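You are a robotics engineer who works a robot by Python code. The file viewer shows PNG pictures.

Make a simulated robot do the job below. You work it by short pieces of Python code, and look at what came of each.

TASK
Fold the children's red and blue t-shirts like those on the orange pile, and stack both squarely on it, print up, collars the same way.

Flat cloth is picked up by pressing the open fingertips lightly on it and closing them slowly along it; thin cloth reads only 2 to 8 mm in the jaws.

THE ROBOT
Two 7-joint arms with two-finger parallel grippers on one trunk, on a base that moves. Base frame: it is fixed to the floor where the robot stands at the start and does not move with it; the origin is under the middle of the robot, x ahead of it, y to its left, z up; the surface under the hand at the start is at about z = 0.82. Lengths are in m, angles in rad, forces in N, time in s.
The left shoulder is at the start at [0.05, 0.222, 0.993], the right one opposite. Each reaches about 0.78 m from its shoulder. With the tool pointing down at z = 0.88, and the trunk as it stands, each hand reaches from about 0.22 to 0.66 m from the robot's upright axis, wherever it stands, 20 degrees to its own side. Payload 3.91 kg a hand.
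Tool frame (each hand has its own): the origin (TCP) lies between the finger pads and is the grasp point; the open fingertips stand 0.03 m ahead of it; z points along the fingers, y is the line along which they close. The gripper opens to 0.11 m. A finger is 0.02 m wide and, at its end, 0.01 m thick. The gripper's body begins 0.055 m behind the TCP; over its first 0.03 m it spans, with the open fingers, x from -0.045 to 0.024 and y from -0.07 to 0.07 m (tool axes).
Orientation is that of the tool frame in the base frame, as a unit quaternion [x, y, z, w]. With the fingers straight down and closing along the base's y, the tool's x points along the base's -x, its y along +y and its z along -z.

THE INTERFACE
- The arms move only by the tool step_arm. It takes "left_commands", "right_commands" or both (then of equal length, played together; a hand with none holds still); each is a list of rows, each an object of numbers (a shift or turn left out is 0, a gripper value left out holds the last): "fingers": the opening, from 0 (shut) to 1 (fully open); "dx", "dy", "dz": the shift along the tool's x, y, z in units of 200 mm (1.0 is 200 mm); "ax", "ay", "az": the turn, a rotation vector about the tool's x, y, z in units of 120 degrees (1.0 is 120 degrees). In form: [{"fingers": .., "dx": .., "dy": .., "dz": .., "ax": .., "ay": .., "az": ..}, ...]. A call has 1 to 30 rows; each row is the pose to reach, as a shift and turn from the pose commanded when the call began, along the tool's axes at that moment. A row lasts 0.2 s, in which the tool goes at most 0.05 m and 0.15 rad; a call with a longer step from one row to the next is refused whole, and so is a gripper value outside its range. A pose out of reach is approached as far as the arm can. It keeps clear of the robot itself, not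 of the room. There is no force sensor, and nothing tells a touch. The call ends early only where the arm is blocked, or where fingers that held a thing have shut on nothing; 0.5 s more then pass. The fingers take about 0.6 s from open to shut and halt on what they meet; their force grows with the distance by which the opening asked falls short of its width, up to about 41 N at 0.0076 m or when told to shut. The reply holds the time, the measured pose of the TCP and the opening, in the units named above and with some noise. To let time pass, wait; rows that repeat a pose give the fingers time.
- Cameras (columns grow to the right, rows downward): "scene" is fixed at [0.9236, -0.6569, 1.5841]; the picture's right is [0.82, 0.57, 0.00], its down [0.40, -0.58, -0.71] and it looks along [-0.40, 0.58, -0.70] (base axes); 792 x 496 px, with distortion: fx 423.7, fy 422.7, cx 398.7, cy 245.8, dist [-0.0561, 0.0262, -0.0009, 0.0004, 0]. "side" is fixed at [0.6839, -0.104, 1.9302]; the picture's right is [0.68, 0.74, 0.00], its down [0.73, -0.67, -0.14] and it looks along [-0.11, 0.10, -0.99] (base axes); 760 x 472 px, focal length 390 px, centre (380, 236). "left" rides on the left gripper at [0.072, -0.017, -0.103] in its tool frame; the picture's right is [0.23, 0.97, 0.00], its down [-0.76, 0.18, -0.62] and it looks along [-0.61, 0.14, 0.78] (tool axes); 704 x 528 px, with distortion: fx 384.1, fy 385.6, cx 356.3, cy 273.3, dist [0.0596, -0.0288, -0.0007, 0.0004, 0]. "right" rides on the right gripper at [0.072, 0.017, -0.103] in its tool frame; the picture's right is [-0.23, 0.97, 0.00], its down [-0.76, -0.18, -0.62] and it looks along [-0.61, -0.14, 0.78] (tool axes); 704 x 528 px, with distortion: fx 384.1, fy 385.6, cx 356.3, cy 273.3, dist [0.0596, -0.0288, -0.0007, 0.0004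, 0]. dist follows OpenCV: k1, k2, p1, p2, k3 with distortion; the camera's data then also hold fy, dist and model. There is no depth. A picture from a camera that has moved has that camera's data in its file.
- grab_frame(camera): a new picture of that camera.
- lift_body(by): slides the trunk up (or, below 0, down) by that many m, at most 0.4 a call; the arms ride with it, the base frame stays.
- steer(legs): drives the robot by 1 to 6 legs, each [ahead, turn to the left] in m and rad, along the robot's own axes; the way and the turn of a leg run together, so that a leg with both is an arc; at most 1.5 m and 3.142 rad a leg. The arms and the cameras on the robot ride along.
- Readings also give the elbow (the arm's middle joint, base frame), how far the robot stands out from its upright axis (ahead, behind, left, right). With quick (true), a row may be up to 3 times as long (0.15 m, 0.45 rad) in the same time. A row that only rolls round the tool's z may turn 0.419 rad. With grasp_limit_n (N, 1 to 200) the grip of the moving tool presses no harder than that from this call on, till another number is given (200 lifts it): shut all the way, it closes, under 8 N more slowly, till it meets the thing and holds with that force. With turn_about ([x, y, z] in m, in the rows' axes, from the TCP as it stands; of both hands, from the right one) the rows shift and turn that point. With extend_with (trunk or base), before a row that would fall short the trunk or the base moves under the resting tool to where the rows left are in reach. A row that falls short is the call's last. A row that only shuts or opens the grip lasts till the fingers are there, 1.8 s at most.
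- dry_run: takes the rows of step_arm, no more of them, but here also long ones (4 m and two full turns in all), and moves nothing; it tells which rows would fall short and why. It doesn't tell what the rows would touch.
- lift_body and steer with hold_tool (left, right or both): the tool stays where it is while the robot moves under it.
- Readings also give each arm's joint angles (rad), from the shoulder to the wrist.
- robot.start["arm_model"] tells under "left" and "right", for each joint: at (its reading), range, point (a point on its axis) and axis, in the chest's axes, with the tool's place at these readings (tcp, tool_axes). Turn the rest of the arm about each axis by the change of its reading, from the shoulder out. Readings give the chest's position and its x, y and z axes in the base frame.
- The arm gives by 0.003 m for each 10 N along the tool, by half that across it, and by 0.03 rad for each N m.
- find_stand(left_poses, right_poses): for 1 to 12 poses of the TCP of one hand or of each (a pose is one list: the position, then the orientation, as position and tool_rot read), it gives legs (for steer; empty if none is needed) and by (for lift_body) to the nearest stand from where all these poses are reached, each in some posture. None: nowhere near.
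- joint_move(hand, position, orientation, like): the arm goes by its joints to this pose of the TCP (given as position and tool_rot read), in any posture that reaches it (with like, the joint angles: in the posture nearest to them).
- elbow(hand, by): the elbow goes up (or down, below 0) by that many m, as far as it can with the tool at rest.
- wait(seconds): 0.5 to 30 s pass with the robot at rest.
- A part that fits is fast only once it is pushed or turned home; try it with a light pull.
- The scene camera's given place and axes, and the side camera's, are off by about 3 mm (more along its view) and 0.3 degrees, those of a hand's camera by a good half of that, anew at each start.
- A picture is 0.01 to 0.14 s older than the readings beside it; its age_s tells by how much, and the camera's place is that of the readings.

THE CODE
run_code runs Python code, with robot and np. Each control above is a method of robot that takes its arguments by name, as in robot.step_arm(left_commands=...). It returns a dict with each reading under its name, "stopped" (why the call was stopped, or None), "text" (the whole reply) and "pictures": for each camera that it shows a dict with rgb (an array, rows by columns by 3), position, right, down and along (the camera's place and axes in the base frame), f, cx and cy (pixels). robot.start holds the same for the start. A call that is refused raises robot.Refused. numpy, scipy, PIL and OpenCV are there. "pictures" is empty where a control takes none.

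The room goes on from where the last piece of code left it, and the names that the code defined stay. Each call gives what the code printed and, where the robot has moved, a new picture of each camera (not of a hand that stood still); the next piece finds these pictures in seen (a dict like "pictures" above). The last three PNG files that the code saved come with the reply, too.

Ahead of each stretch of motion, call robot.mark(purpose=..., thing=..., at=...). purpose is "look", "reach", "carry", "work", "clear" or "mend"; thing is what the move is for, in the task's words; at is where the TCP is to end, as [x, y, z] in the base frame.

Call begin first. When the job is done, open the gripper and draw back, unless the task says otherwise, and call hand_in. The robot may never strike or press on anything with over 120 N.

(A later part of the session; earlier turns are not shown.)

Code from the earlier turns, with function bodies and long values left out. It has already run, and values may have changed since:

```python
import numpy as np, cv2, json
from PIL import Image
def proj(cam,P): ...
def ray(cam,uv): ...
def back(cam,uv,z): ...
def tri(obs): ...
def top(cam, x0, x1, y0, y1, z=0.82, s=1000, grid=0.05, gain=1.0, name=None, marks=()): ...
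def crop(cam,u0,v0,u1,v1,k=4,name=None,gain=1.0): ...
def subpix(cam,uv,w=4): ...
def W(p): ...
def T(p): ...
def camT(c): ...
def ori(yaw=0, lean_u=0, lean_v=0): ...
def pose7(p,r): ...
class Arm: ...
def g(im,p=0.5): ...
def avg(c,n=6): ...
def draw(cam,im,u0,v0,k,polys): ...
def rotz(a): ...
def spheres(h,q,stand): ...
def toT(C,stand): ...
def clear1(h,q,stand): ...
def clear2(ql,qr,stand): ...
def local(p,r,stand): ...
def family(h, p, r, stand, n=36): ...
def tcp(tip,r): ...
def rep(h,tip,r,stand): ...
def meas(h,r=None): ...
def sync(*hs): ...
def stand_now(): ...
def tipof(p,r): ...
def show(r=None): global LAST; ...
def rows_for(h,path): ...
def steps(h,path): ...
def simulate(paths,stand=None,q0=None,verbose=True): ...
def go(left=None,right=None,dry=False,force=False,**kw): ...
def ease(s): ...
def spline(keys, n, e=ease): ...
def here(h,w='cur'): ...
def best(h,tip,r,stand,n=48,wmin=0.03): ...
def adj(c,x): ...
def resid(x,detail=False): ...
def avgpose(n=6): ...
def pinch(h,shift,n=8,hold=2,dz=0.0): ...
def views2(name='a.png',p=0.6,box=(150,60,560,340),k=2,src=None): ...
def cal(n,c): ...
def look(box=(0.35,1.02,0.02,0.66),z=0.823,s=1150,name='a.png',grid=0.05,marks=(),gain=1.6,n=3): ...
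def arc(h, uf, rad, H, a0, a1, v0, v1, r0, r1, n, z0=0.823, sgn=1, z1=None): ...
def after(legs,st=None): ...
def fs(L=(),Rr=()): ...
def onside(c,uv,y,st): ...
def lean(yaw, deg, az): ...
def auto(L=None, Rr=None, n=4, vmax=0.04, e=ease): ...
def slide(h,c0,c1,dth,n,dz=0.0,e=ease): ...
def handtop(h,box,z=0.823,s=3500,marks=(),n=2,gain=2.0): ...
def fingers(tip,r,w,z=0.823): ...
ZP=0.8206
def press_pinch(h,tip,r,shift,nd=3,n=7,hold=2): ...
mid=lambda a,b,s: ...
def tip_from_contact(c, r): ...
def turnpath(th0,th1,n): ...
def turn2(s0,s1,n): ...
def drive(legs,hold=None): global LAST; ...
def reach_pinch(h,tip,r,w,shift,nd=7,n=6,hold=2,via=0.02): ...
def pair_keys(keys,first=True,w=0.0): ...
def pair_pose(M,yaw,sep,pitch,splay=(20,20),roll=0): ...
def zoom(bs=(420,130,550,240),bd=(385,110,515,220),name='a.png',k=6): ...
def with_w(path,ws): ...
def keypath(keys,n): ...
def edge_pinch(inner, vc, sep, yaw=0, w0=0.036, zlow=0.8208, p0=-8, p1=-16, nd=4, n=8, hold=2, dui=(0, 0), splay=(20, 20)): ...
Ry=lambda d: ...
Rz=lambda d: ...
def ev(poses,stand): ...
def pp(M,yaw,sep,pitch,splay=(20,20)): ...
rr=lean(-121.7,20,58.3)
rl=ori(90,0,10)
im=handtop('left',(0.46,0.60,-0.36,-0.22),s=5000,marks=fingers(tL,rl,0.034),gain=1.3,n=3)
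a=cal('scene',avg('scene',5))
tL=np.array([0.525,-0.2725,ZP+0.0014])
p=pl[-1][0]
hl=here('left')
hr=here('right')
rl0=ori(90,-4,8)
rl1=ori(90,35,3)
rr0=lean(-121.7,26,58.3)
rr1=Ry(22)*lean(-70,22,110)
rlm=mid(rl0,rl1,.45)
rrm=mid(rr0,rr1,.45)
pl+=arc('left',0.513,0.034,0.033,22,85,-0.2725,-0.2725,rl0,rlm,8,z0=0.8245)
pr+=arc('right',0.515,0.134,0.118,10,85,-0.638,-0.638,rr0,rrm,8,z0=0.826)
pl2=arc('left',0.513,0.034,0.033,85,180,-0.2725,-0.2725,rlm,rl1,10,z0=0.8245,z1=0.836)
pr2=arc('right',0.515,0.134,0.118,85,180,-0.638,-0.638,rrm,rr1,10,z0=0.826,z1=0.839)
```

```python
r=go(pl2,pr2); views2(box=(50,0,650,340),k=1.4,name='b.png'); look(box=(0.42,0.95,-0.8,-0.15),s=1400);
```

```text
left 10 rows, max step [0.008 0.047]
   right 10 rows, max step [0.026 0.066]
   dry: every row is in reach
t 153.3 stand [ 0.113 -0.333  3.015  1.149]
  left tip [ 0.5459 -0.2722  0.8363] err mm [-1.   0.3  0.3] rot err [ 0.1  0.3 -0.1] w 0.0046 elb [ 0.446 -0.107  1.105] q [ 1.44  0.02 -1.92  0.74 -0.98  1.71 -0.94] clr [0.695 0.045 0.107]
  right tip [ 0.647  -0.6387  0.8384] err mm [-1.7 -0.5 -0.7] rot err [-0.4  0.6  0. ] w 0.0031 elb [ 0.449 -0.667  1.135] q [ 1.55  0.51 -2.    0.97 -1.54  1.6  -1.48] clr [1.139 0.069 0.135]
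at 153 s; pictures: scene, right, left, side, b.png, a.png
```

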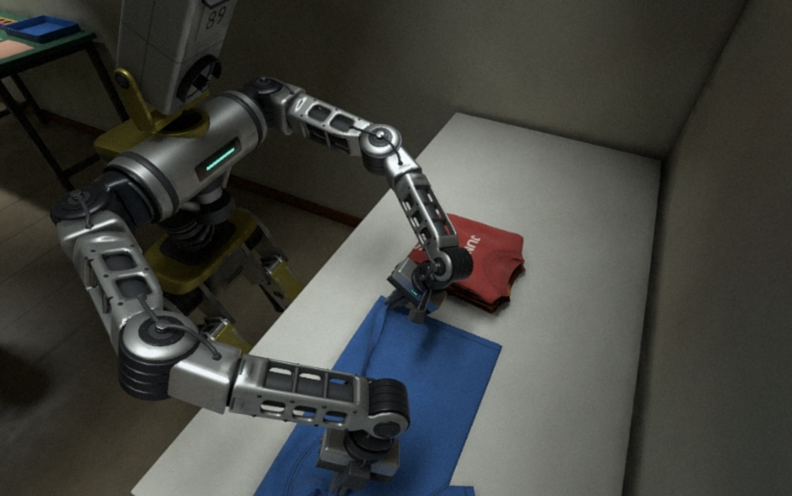

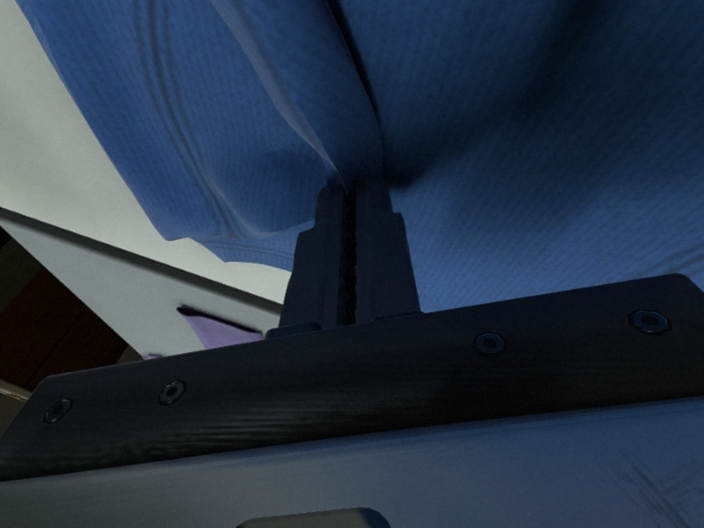

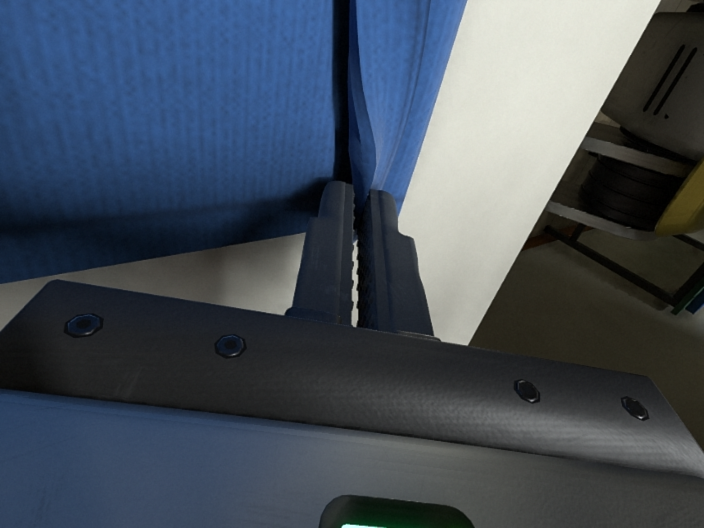

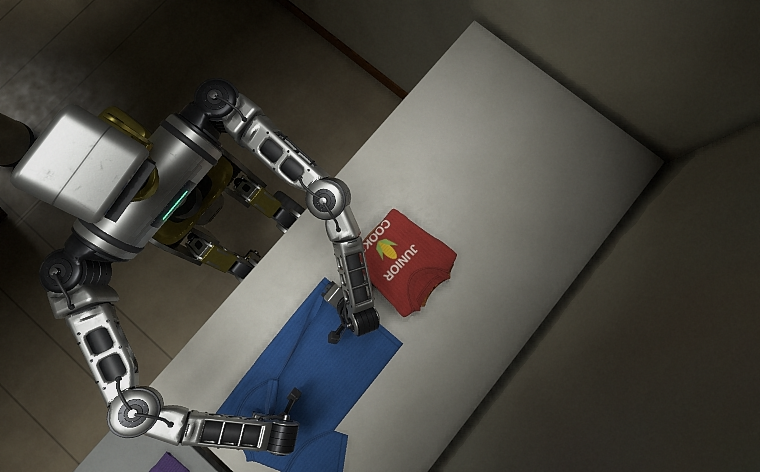

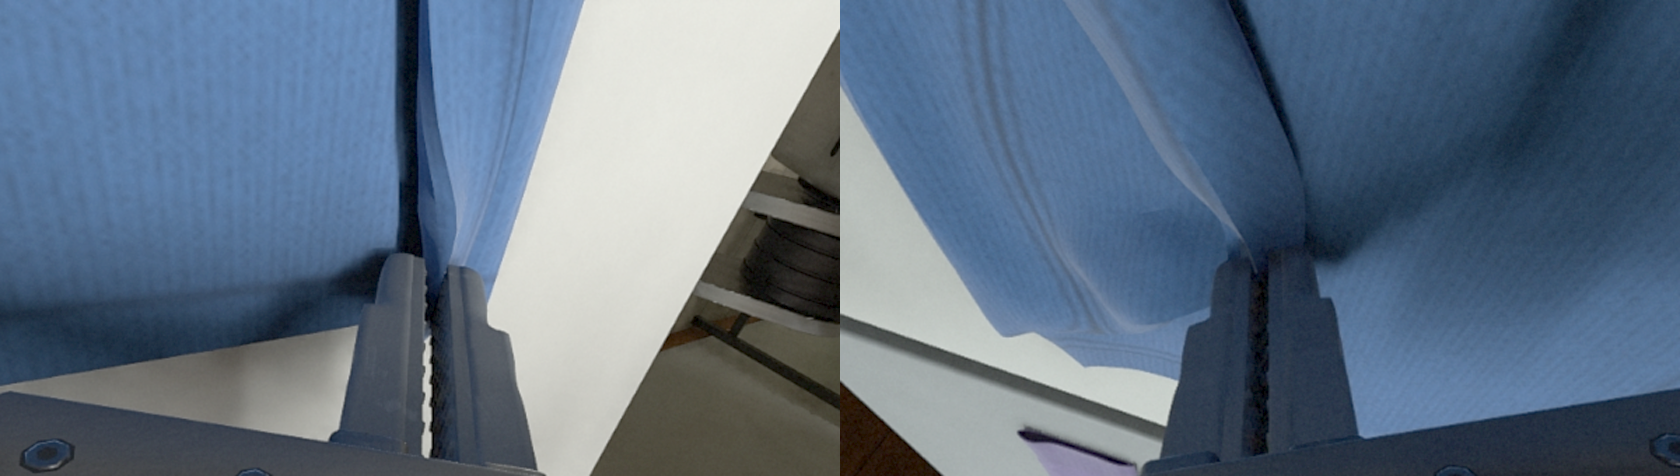

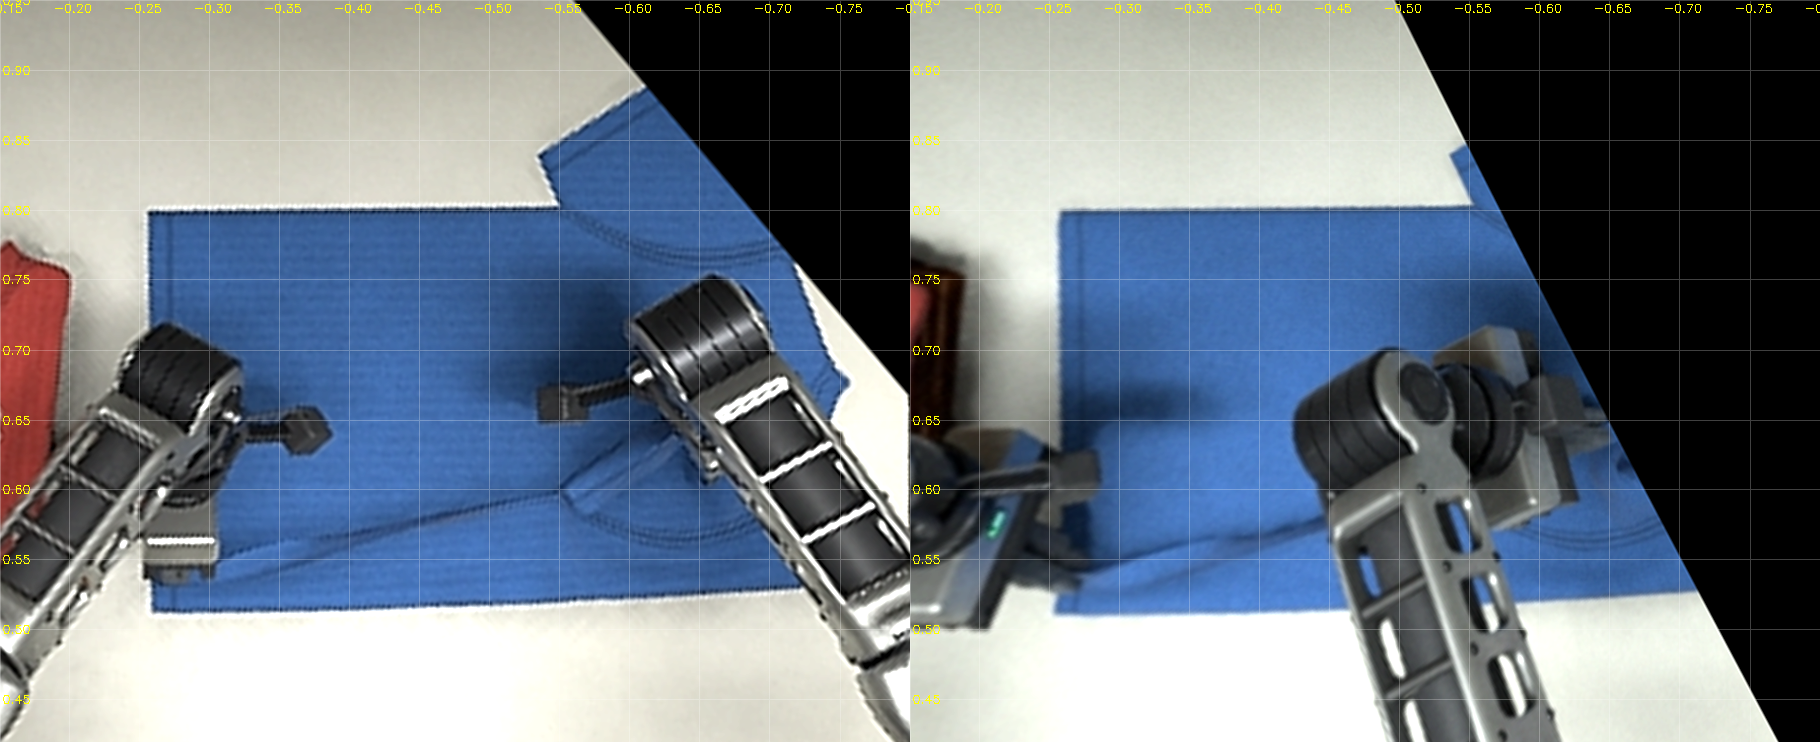

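```python
hl=here('left'); hr=here('right')
pl=spline([hl,(1,(0.567,-0.2725,0.836),rl1,0.0)],2); pr=spline([hr,(1,(0.651,-0.637,0.839),rr1,0.0)],2)
robot.mark(purpose='clear',thing='blue t-shirt, near side',at=W((0.66,-0.6,0.90)).tolist())
hl=(0,np.array([0.567,-0.2725,0.836]),rl1,0.0); hr=(0,np.array([0.651,-0.637,0.839]),rr1,0.0)
rr2=Ry(8)*lean(-68,22,112); rr3=lean(-64,24,116)
pl+=spline([hl,(0.2,hl[1]+[0.003,0,0.003],ori(90,32,3),0.014),(0.72,(0.612,-0.2725,0.840),ori(90,12,3),0.018),(1,(0.622,-0.272,0.872),ori(90,3,5),0.028)],9,e=lambda s:s)
pr+=spline([hr,(0.2,hr[1]+[0.003,0.001,0.001],rr1,0.014),(0.72,(0.684,-0.621,0.841),rr2,0.02),(1,(0.693,-0.618,0.873),rr3,0.028)],9,e=lambda s:s)
simulate({'left':pl,'right':pr}); r=go(pl,pr); views2(box=(50,0,650,340),k=1.4,name='b.png'); look(box=(0.42,0.95,-0.8,-0.15),s=1400);
```

```text
sim left {'-err': (-0.0, 10), 'margin': (0.218, 1, 6), 'wall': (0.656, 10), 'table': (0.045, 1), 'body': (0.1, 1)} [ 1.67  0.2  -1.96  1.19 -1.23  1.24 -0.72]
   sim right {'-err': (-0.0, 10), 'margin': (0.414, 2, 6), 'wall': (1.138, 10), 'table': (0.07, 0), 'body': (0.134, 1)} [ 1.68  0.63 -2.02  1.33 -1.8   1.35 -1.2 ]
   sim both {'arms': (0.112, 7)} 
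   left 11 rows, max step [0.017 0.075]
   right 11 rows, max step [0.017 0.068]
   dry: every row is in reach
t 156.6 stand [ 0.113 -0.333  3.015  1.15 ]
  left tip [ 0.6205 -0.2709  0.8728] err mm [-1.3  1.   0.8] rot err [0.3 0.3 0. ] w 0.0284 elb [ 0.443 -0.051  1.174] q [ 1.68  0.2  -1.97  1.2  -1.22  1.24 -0.72] clr [0.655 0.125 0.118]
  right tip [ 0.6905 -0.6183  0.8719] err mm [-2.3 -0.1 -1.1] rot err [-0.2  0.5 -0.2] w 0.0282 elb [ 0.434 -0.697  1.172] q [ 1.7   0.62 -2.05  1.34 -1.78  1.35 -1.2 ] clr [1.137 0.118 0.14 ]
at 157 s; pictures: scene, right, left, side, b.png, a.png
```

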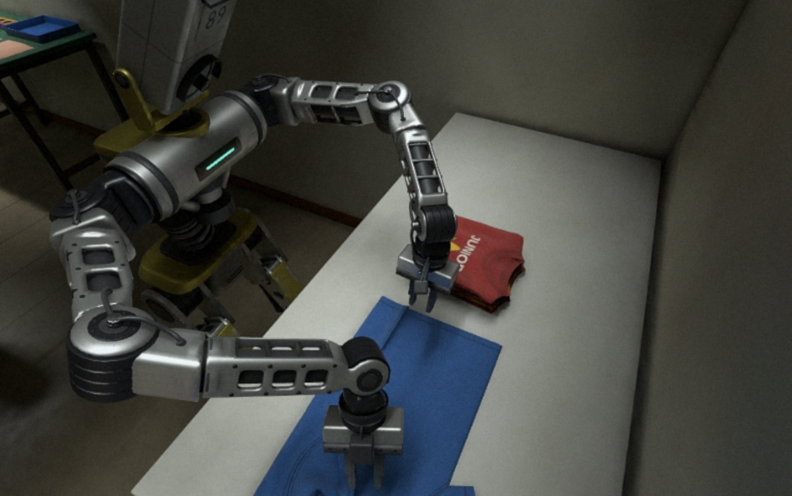

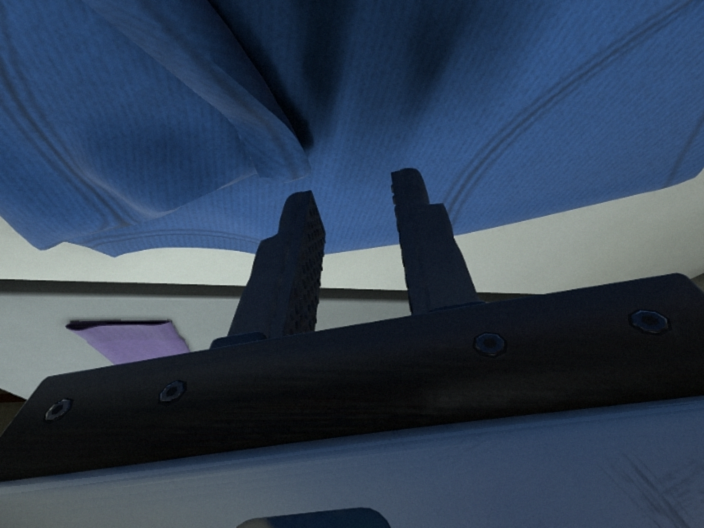

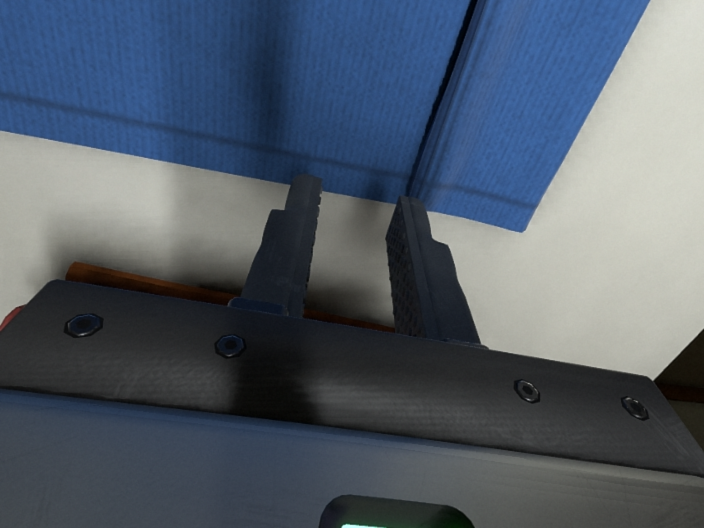

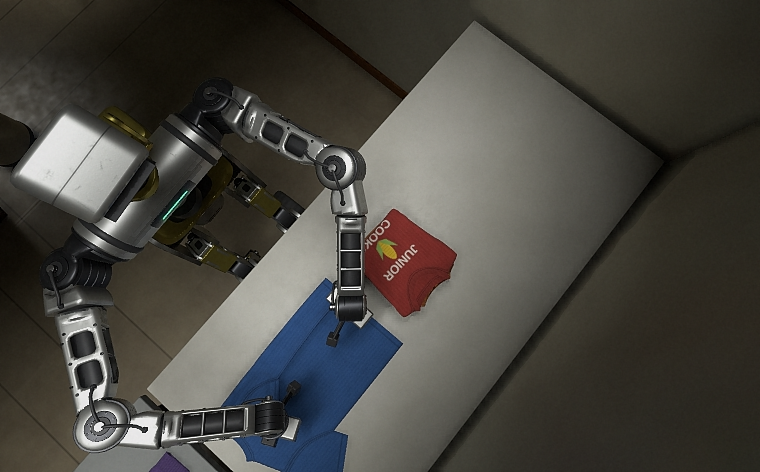

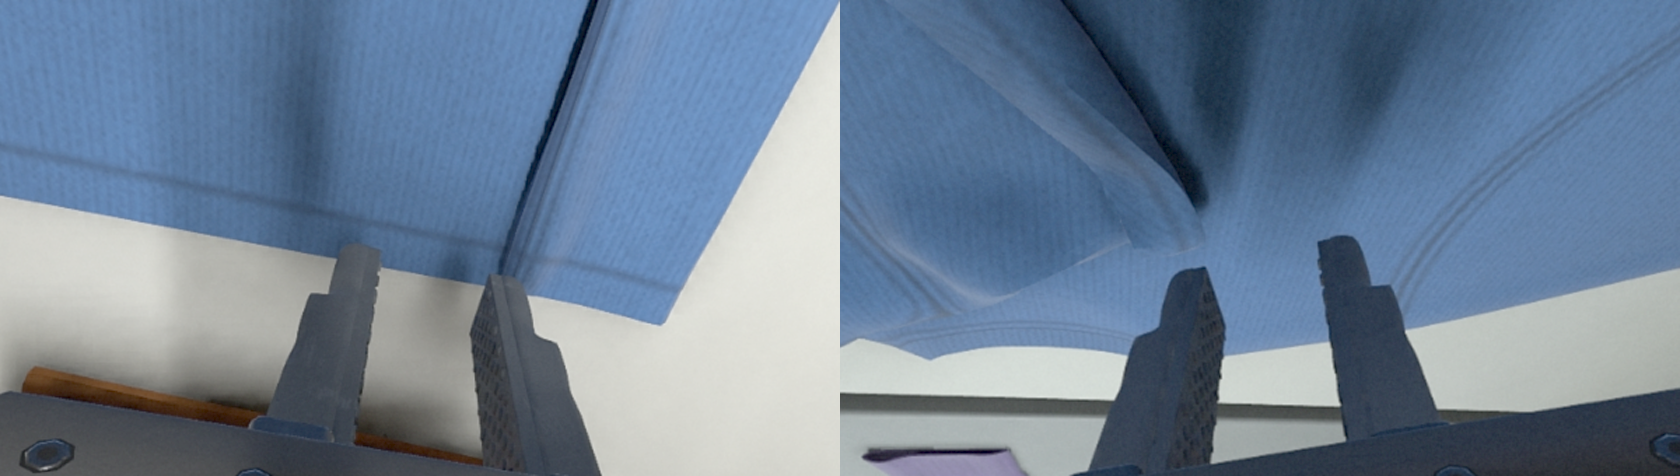

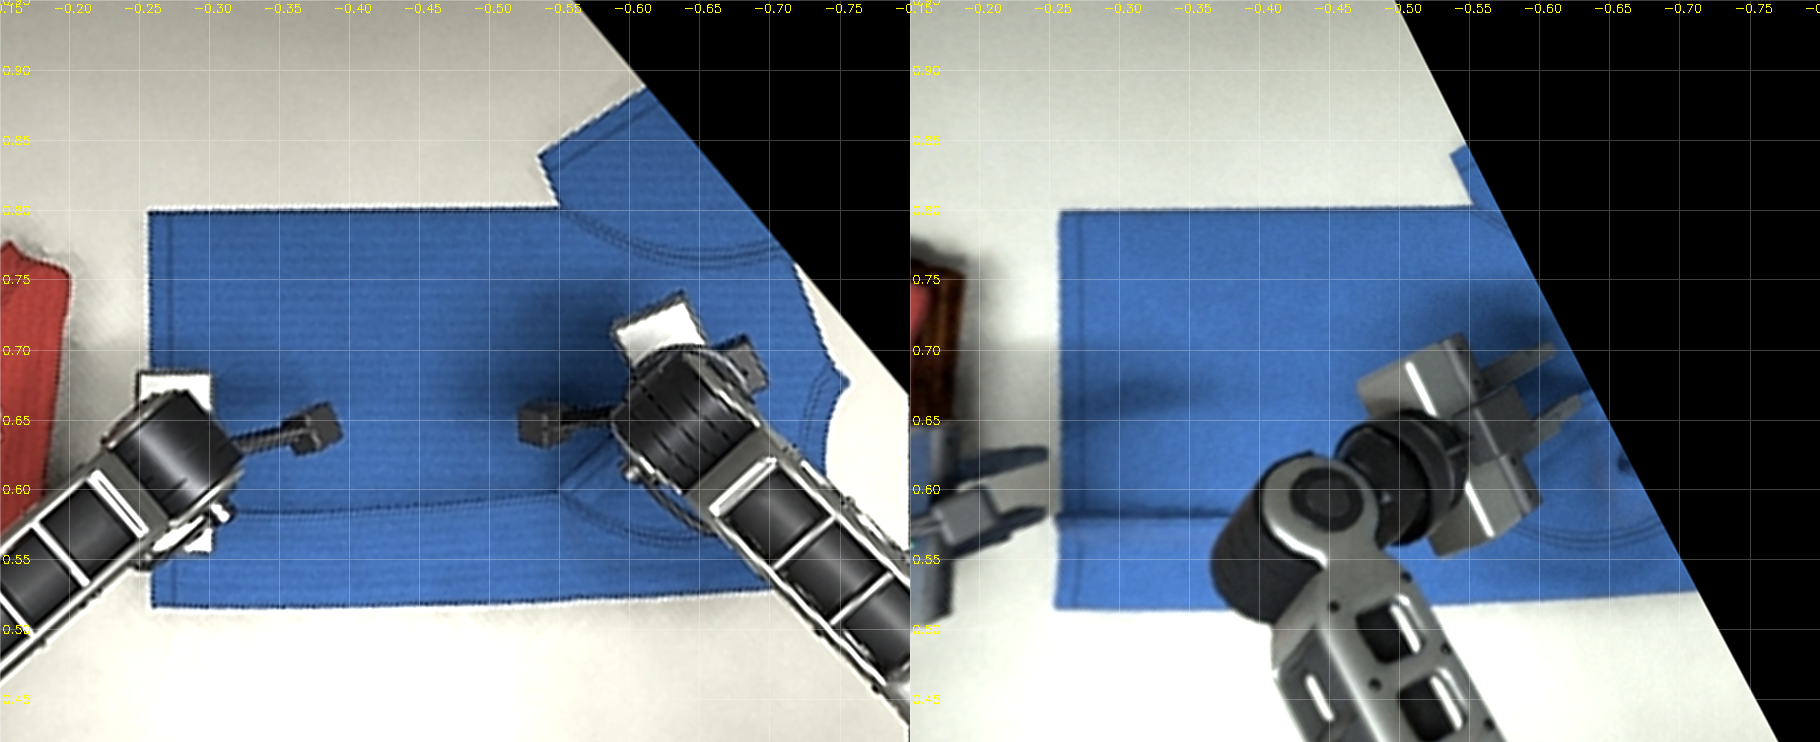

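```python
robot.mark(purpose='reach',thing='blue t-shirt, far hem corner and sleeve',at=W((0.86,-0.62,0.852)).tolist())
r=drive([(0.118,-2.5)]); look(box=(0.45,0.95,-0.8,-0.2),s=1500);
Image.fromarray(np.hstack([handtop('left',(0.70,0.86,-0.36,-0.20),s=4000,gain=1.3),handtop('right',(0.76,0.94,-0.74,-0.52),s=3555.5,gain=2.0)])).save('b.png')
```

```text
t 158.1 stand [ 0.229 -0.329  0.456  1.15 ]
  left tip [ 0.7387 -0.2903  0.8725] err mm [0. 0. 0.] rot err [ 0.2  0.4 -0. ] w 0.0284 elb [ 0.571 -0.064  1.174] q [ 1.68  0.2  -1.97  1.2  -1.22  1.24 -0.72] clr [0.667 0.125 0.118]
  right tip [ 0.7934 -0.6404  0.8709] err mm [0. 0. 0.] rot err [-0.3  0.4 -0.1] w 0.0282 elb [ 0.534 -0.707  1.171] q [ 1.69  0.62 -2.05  1.33 -1.78  1.35 -1.2 ] clr [1.138 0.117 0.14 ]
at 158 s; pictures: scene, right, left, side, a.png, b.png
```

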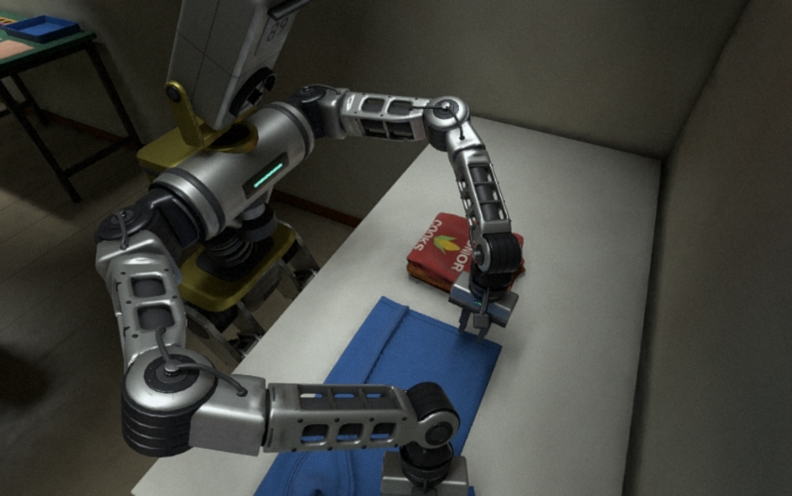

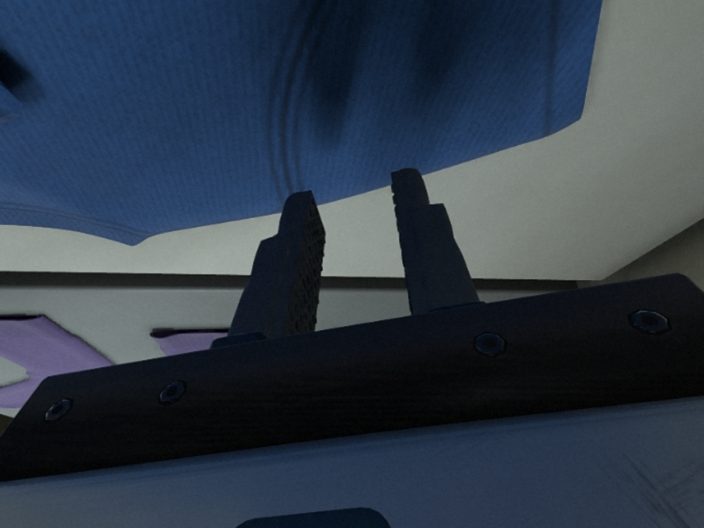

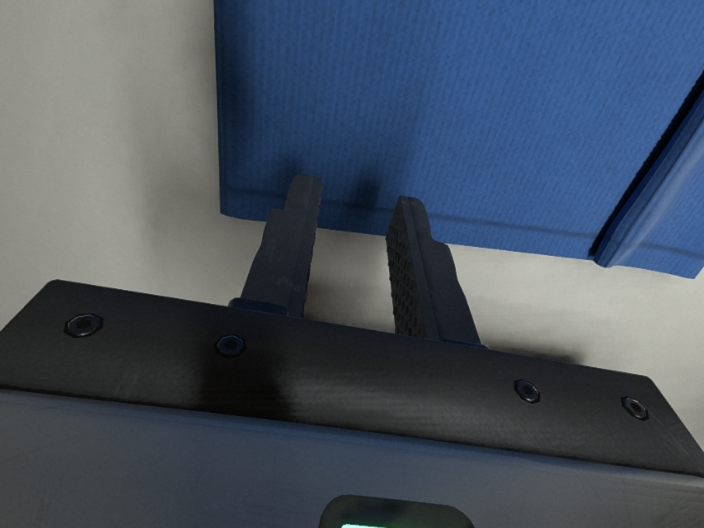

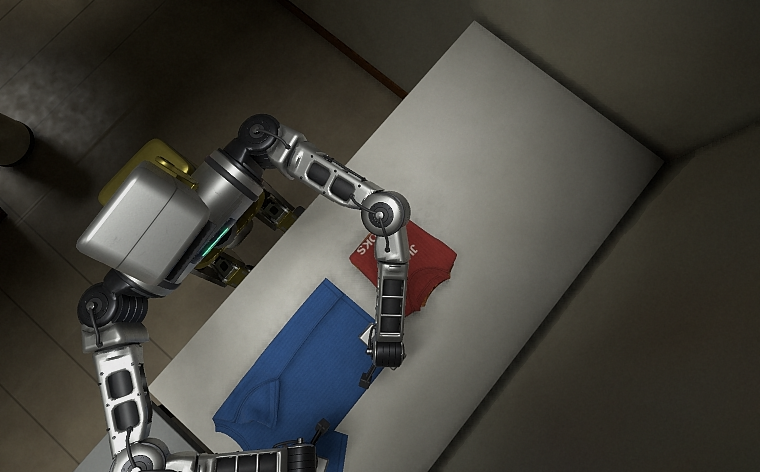

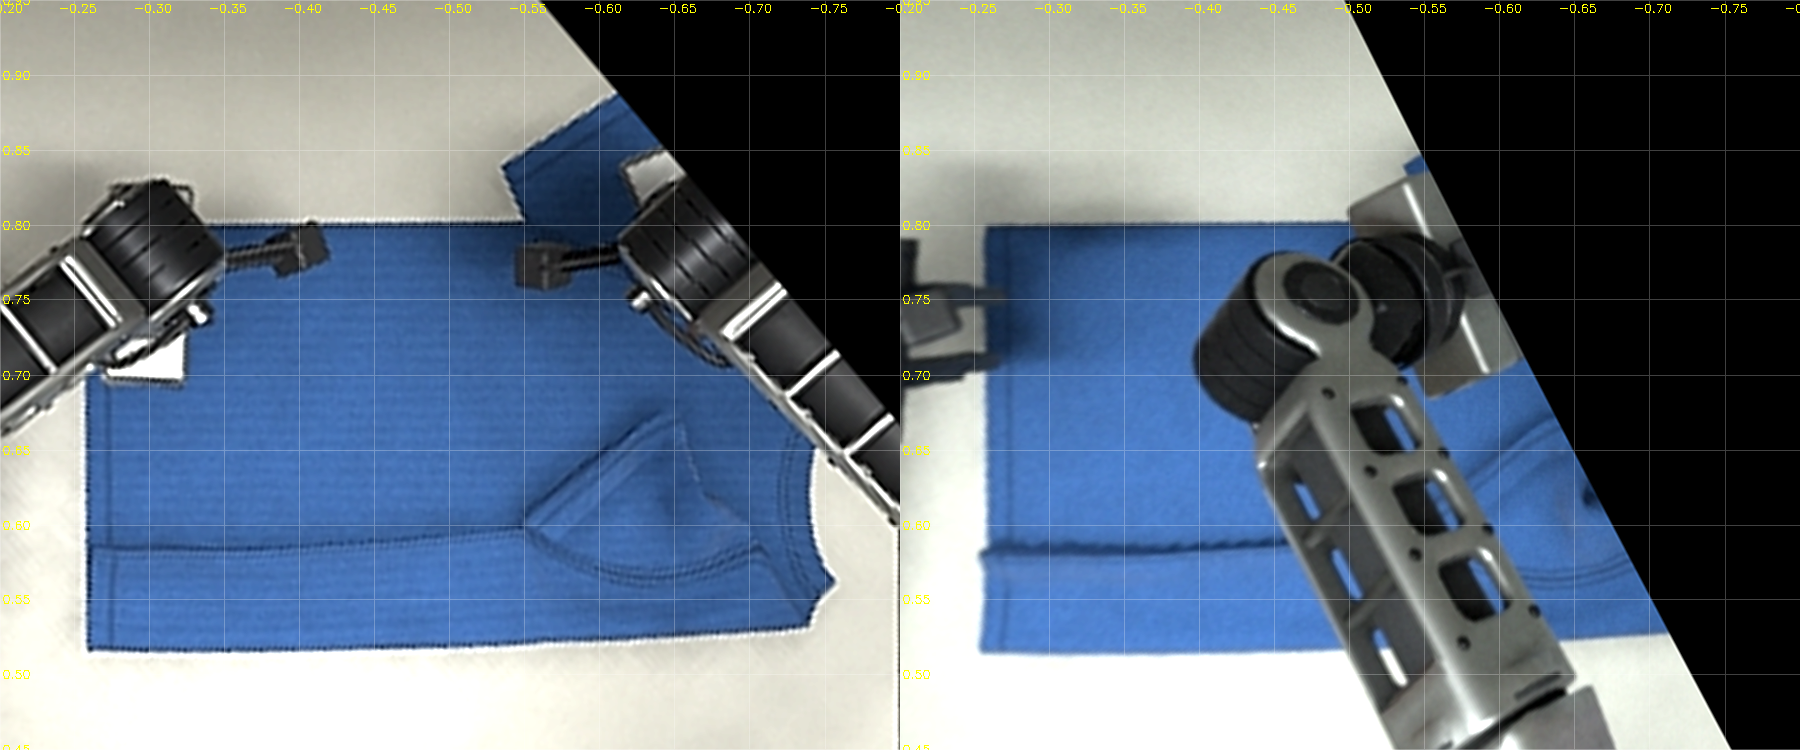

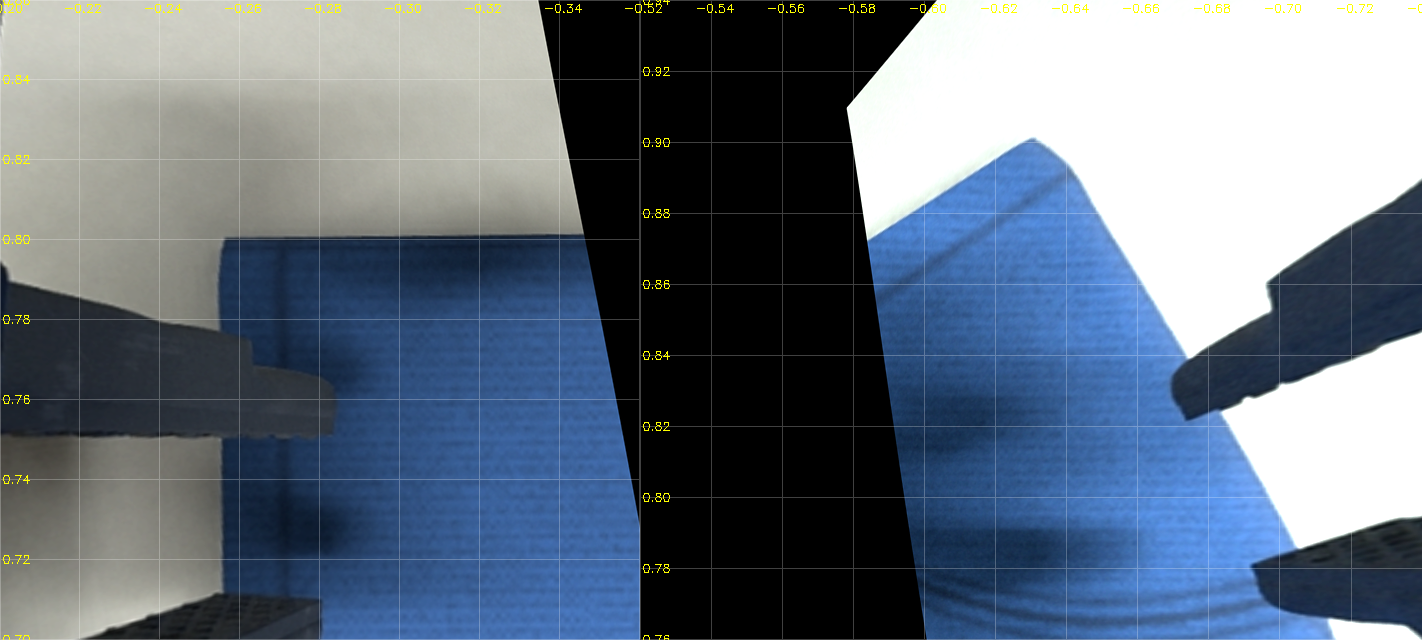

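```python
K=np.array([0.901,-0.631,0]); e1=np.array([0.851,0.525,0]); e2=np.array([0.525,-0.851,0])
rl=ori(90,0,9); tL=np.array([0.7755,-0.2695,ZP+0.0012])
rr=lean(-58.3,26,121.7); tR=K-0.024*e1-0.016*e2+[0,0,ZP+0.004]
pl=reach_pinch('left',tL,rl,0.036,(-0.0155,0,0),nd=6,n=8,via=0.018); pr=reach_pinch('right',tR,rr,0.034,-e1*0.0145,nd=6,n=8,via=0.018)
simulate({'left':pl,'right':pr}); r=go(pl,pr); views2(name='b.png');
```

```text
sim left {'-err': (-0.0, 16), 'margin': (0.575, 14, 3), 'wall': (0.649, 14), 'table': (0.073, 5), 'body': (0.119, 0)} [ 1.58  0.26 -1.99  1.16 -1.27  1.07 -0.76]
   sim right {'-err': (-0.0, 16), 'margin': (0.529, 0, 3), 'wall': (1.138, 0), 'table': (0.066, 5), 'body': (0.127, 5)} [ 1.53  0.42 -2.03  0.91 -1.79  1.17 -1.48]
   sim both {'arms': (0.126, 0)} 
   left 17 rows, max step [0.016 0.029]
   right 17 rows, max step [0.028 0.043]
   dry: every row is in reach
t 161.5 stand [ 0.229 -0.329  0.456  1.15 ]
  left tip [ 0.7604 -0.2693  0.8237] err mm [0.6 0.  1.9] rot err [0.2 0.4 0.2] w 0.0036 elb [ 0.57  -0.046  1.142] q [ 1.57  0.26 -1.98  1.15 -1.28  1.09 -0.77] clr [0.65  0.075 0.122]
  right tip [ 0.86   -0.6373  0.8266] err mm [0.2 0.6 1.9] rot err [-0.6  0.1 -0.4] w 0.0031 elb [ 0.561 -0.653  1.129] q [ 1.53  0.42 -2.03  0.9  -1.79  1.18 -1.48] clr [1.138 0.067 0.13 ]
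at 162 s; pictures: scene, right, left, side, b.png
```

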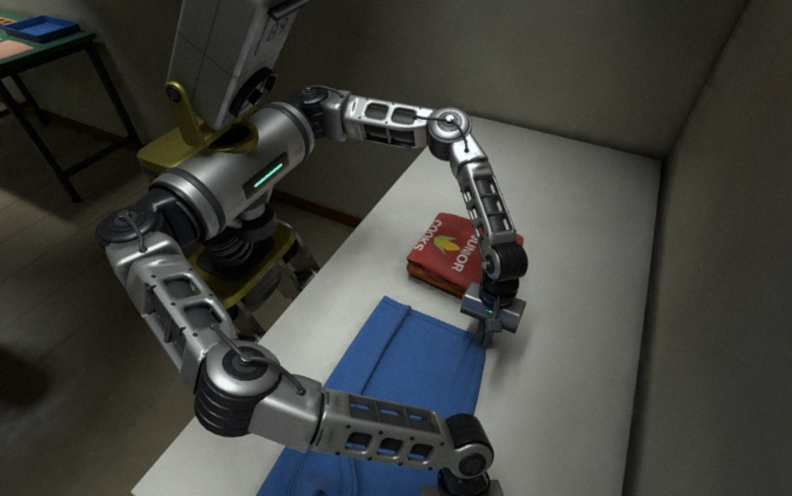

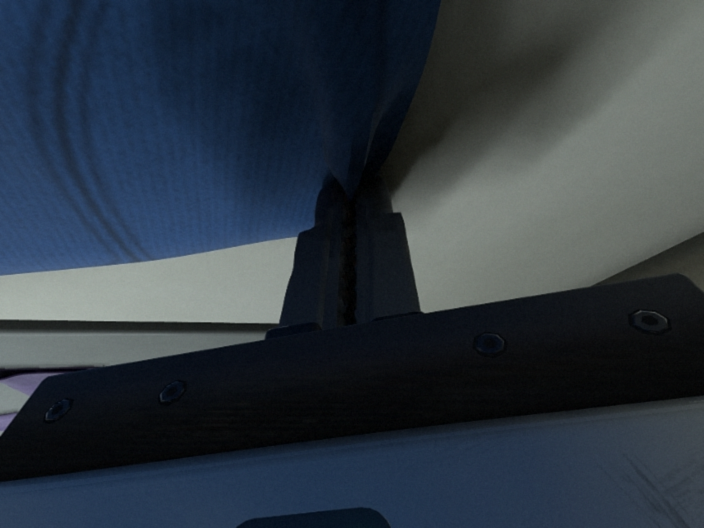

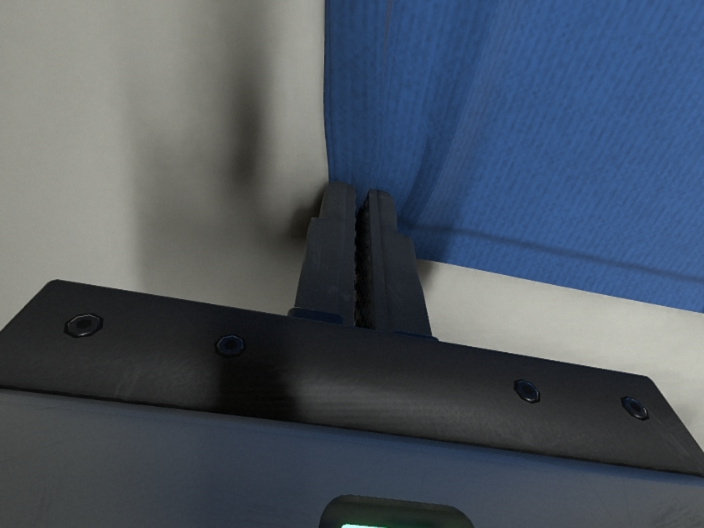

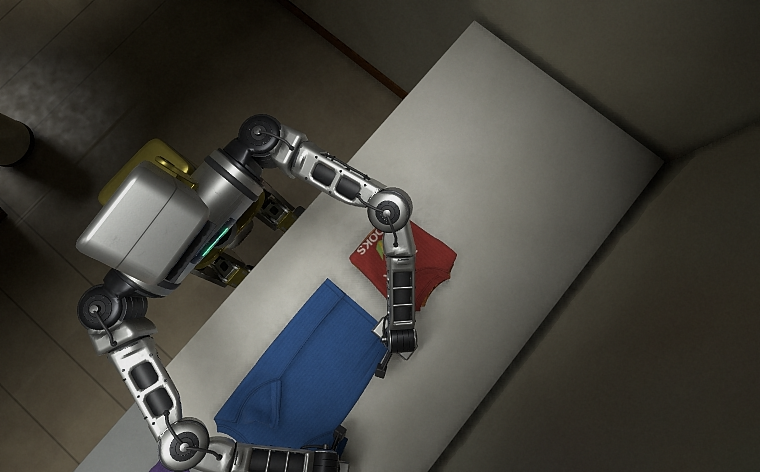

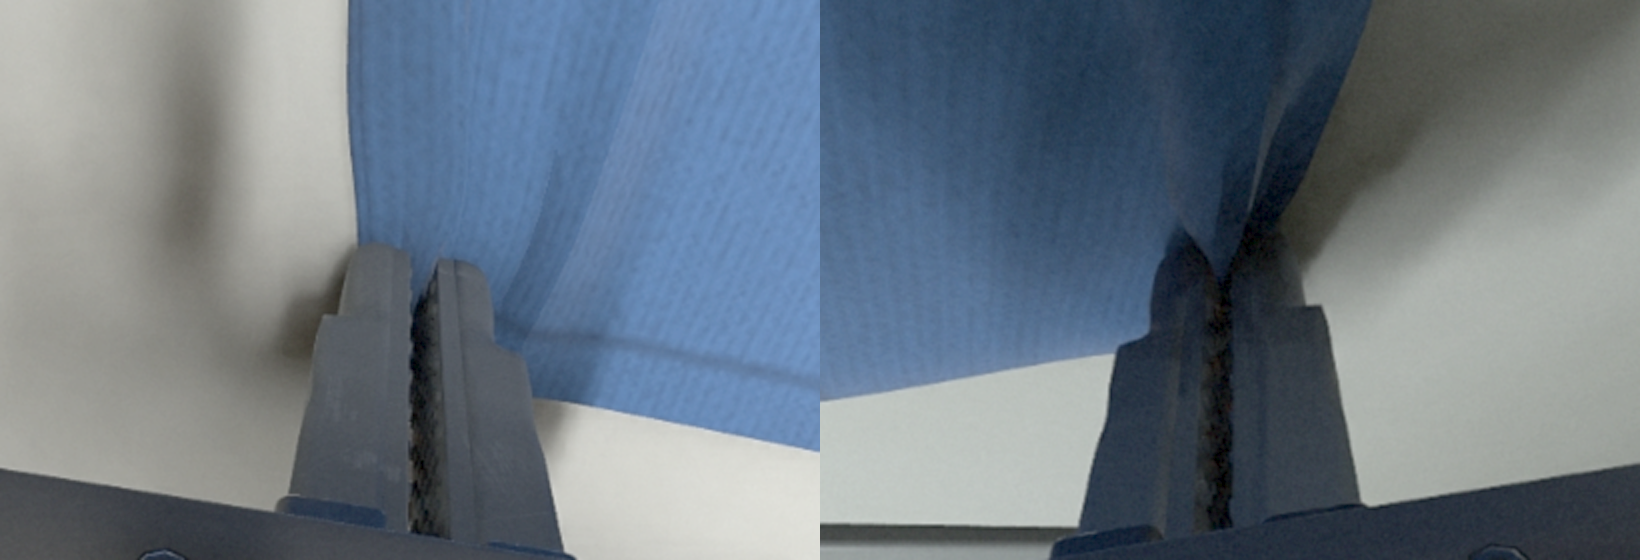

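```python
robot.mark(purpose='work',thing='blue t-shirt, fold the far side in',at=W((0.585,-0.63,0.87)).tolist())
rl1=ori(90,-35,3); rr1=Ry(-22)*lean(-110,22,70)
rlm=mid(rl,rl1,.45); rrm=mid(rr,rr1,.45)
pl=arc('left',0.712,0.048,0.042,0,80,-0.2695,-0.2695,rl,rlm,9,z0=0.8245,sgn=-1)
pr=arc('right',0.727,0.133,0.118,0,80,-0.6376,-0.6376,rr,rrm,9,z0=0.8275,sgn=-1)
pl2=arc('left',0.712,0.048,0.042,80,180,-0.2695,-0.2695,rlm,rl1,10,z0=0.8245,sgn=-1,z1=0.836)
pr2=arc('right',0.727,0.133,0.118,80,180,-0.6376,-0.6376,rrm,rr1,10,z0=0.8275,sgn=-1,z1=0.848)
go(pl+pl2,pr+pr2,dry=True)
r=go(pl[:4],pr[:4]); rest=(pl[4:],pr[4:]); views2(name='b.png'); look(box=(0.45,0.95,-0.8,-0.2),s=1500);
```

```text
left 19 rows, max step [0.011 0.042]
   right 19 rows, max step [0.027 0.066]
   dry: every row is in reach
   sim left {'-err': (-0.0, 18), 'margin': (0.315, 18, 3), 'wall': (0.613, 11), 'table': (0.045, 18), 'body': (0.123, 0)} [ 1.75  0.31 -2.25  2.08 -2.43  1.13  0.55]
   sim right {'-err': (-0.0, 18), 'margin': (0.223, 16, 4), 'wall': (1.138, 18), 'table': (0.079, 18), 'body': (0.131, 0)} [ 1.71  1.08 -2.14  2.27 -2.16  1.47  0.17]
   sim both {'arms': (0.126, 17)} 
   left 4 rows, max step [0.009 0.037]
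   right 4 rows, max step [0.023 0.059]
   dry: every row is in reach
t 162.8 stand [ 0.229 -0.329  0.456  1.15 ]
  left tip [ 0.7521 -0.2692  0.8483] err mm [0.8 0.1 0.1] rot err [0.3 0.5 0.1] w 0.0036 elb [ 0.564 -0.027  1.171] q [ 1.68  0.32 -2.02  1.38 -1.4   1.01 -0.57] clr [0.631 0.096 0.125]
  right tip [ 0.8368 -0.6384  0.8942] err mm [ 0.3 -0.5 -0.1] rot err [-0.5  0.4  0. ] w 0.0031 elb [ 0.544 -0.689  1.172] q [ 1.69  0.55 -2.    1.17 -1.79  1.32 -1.24] clr [1.138 0.136 0.137]
at 163 s; pictures: scene, right, left, side, b.png, a.png
```

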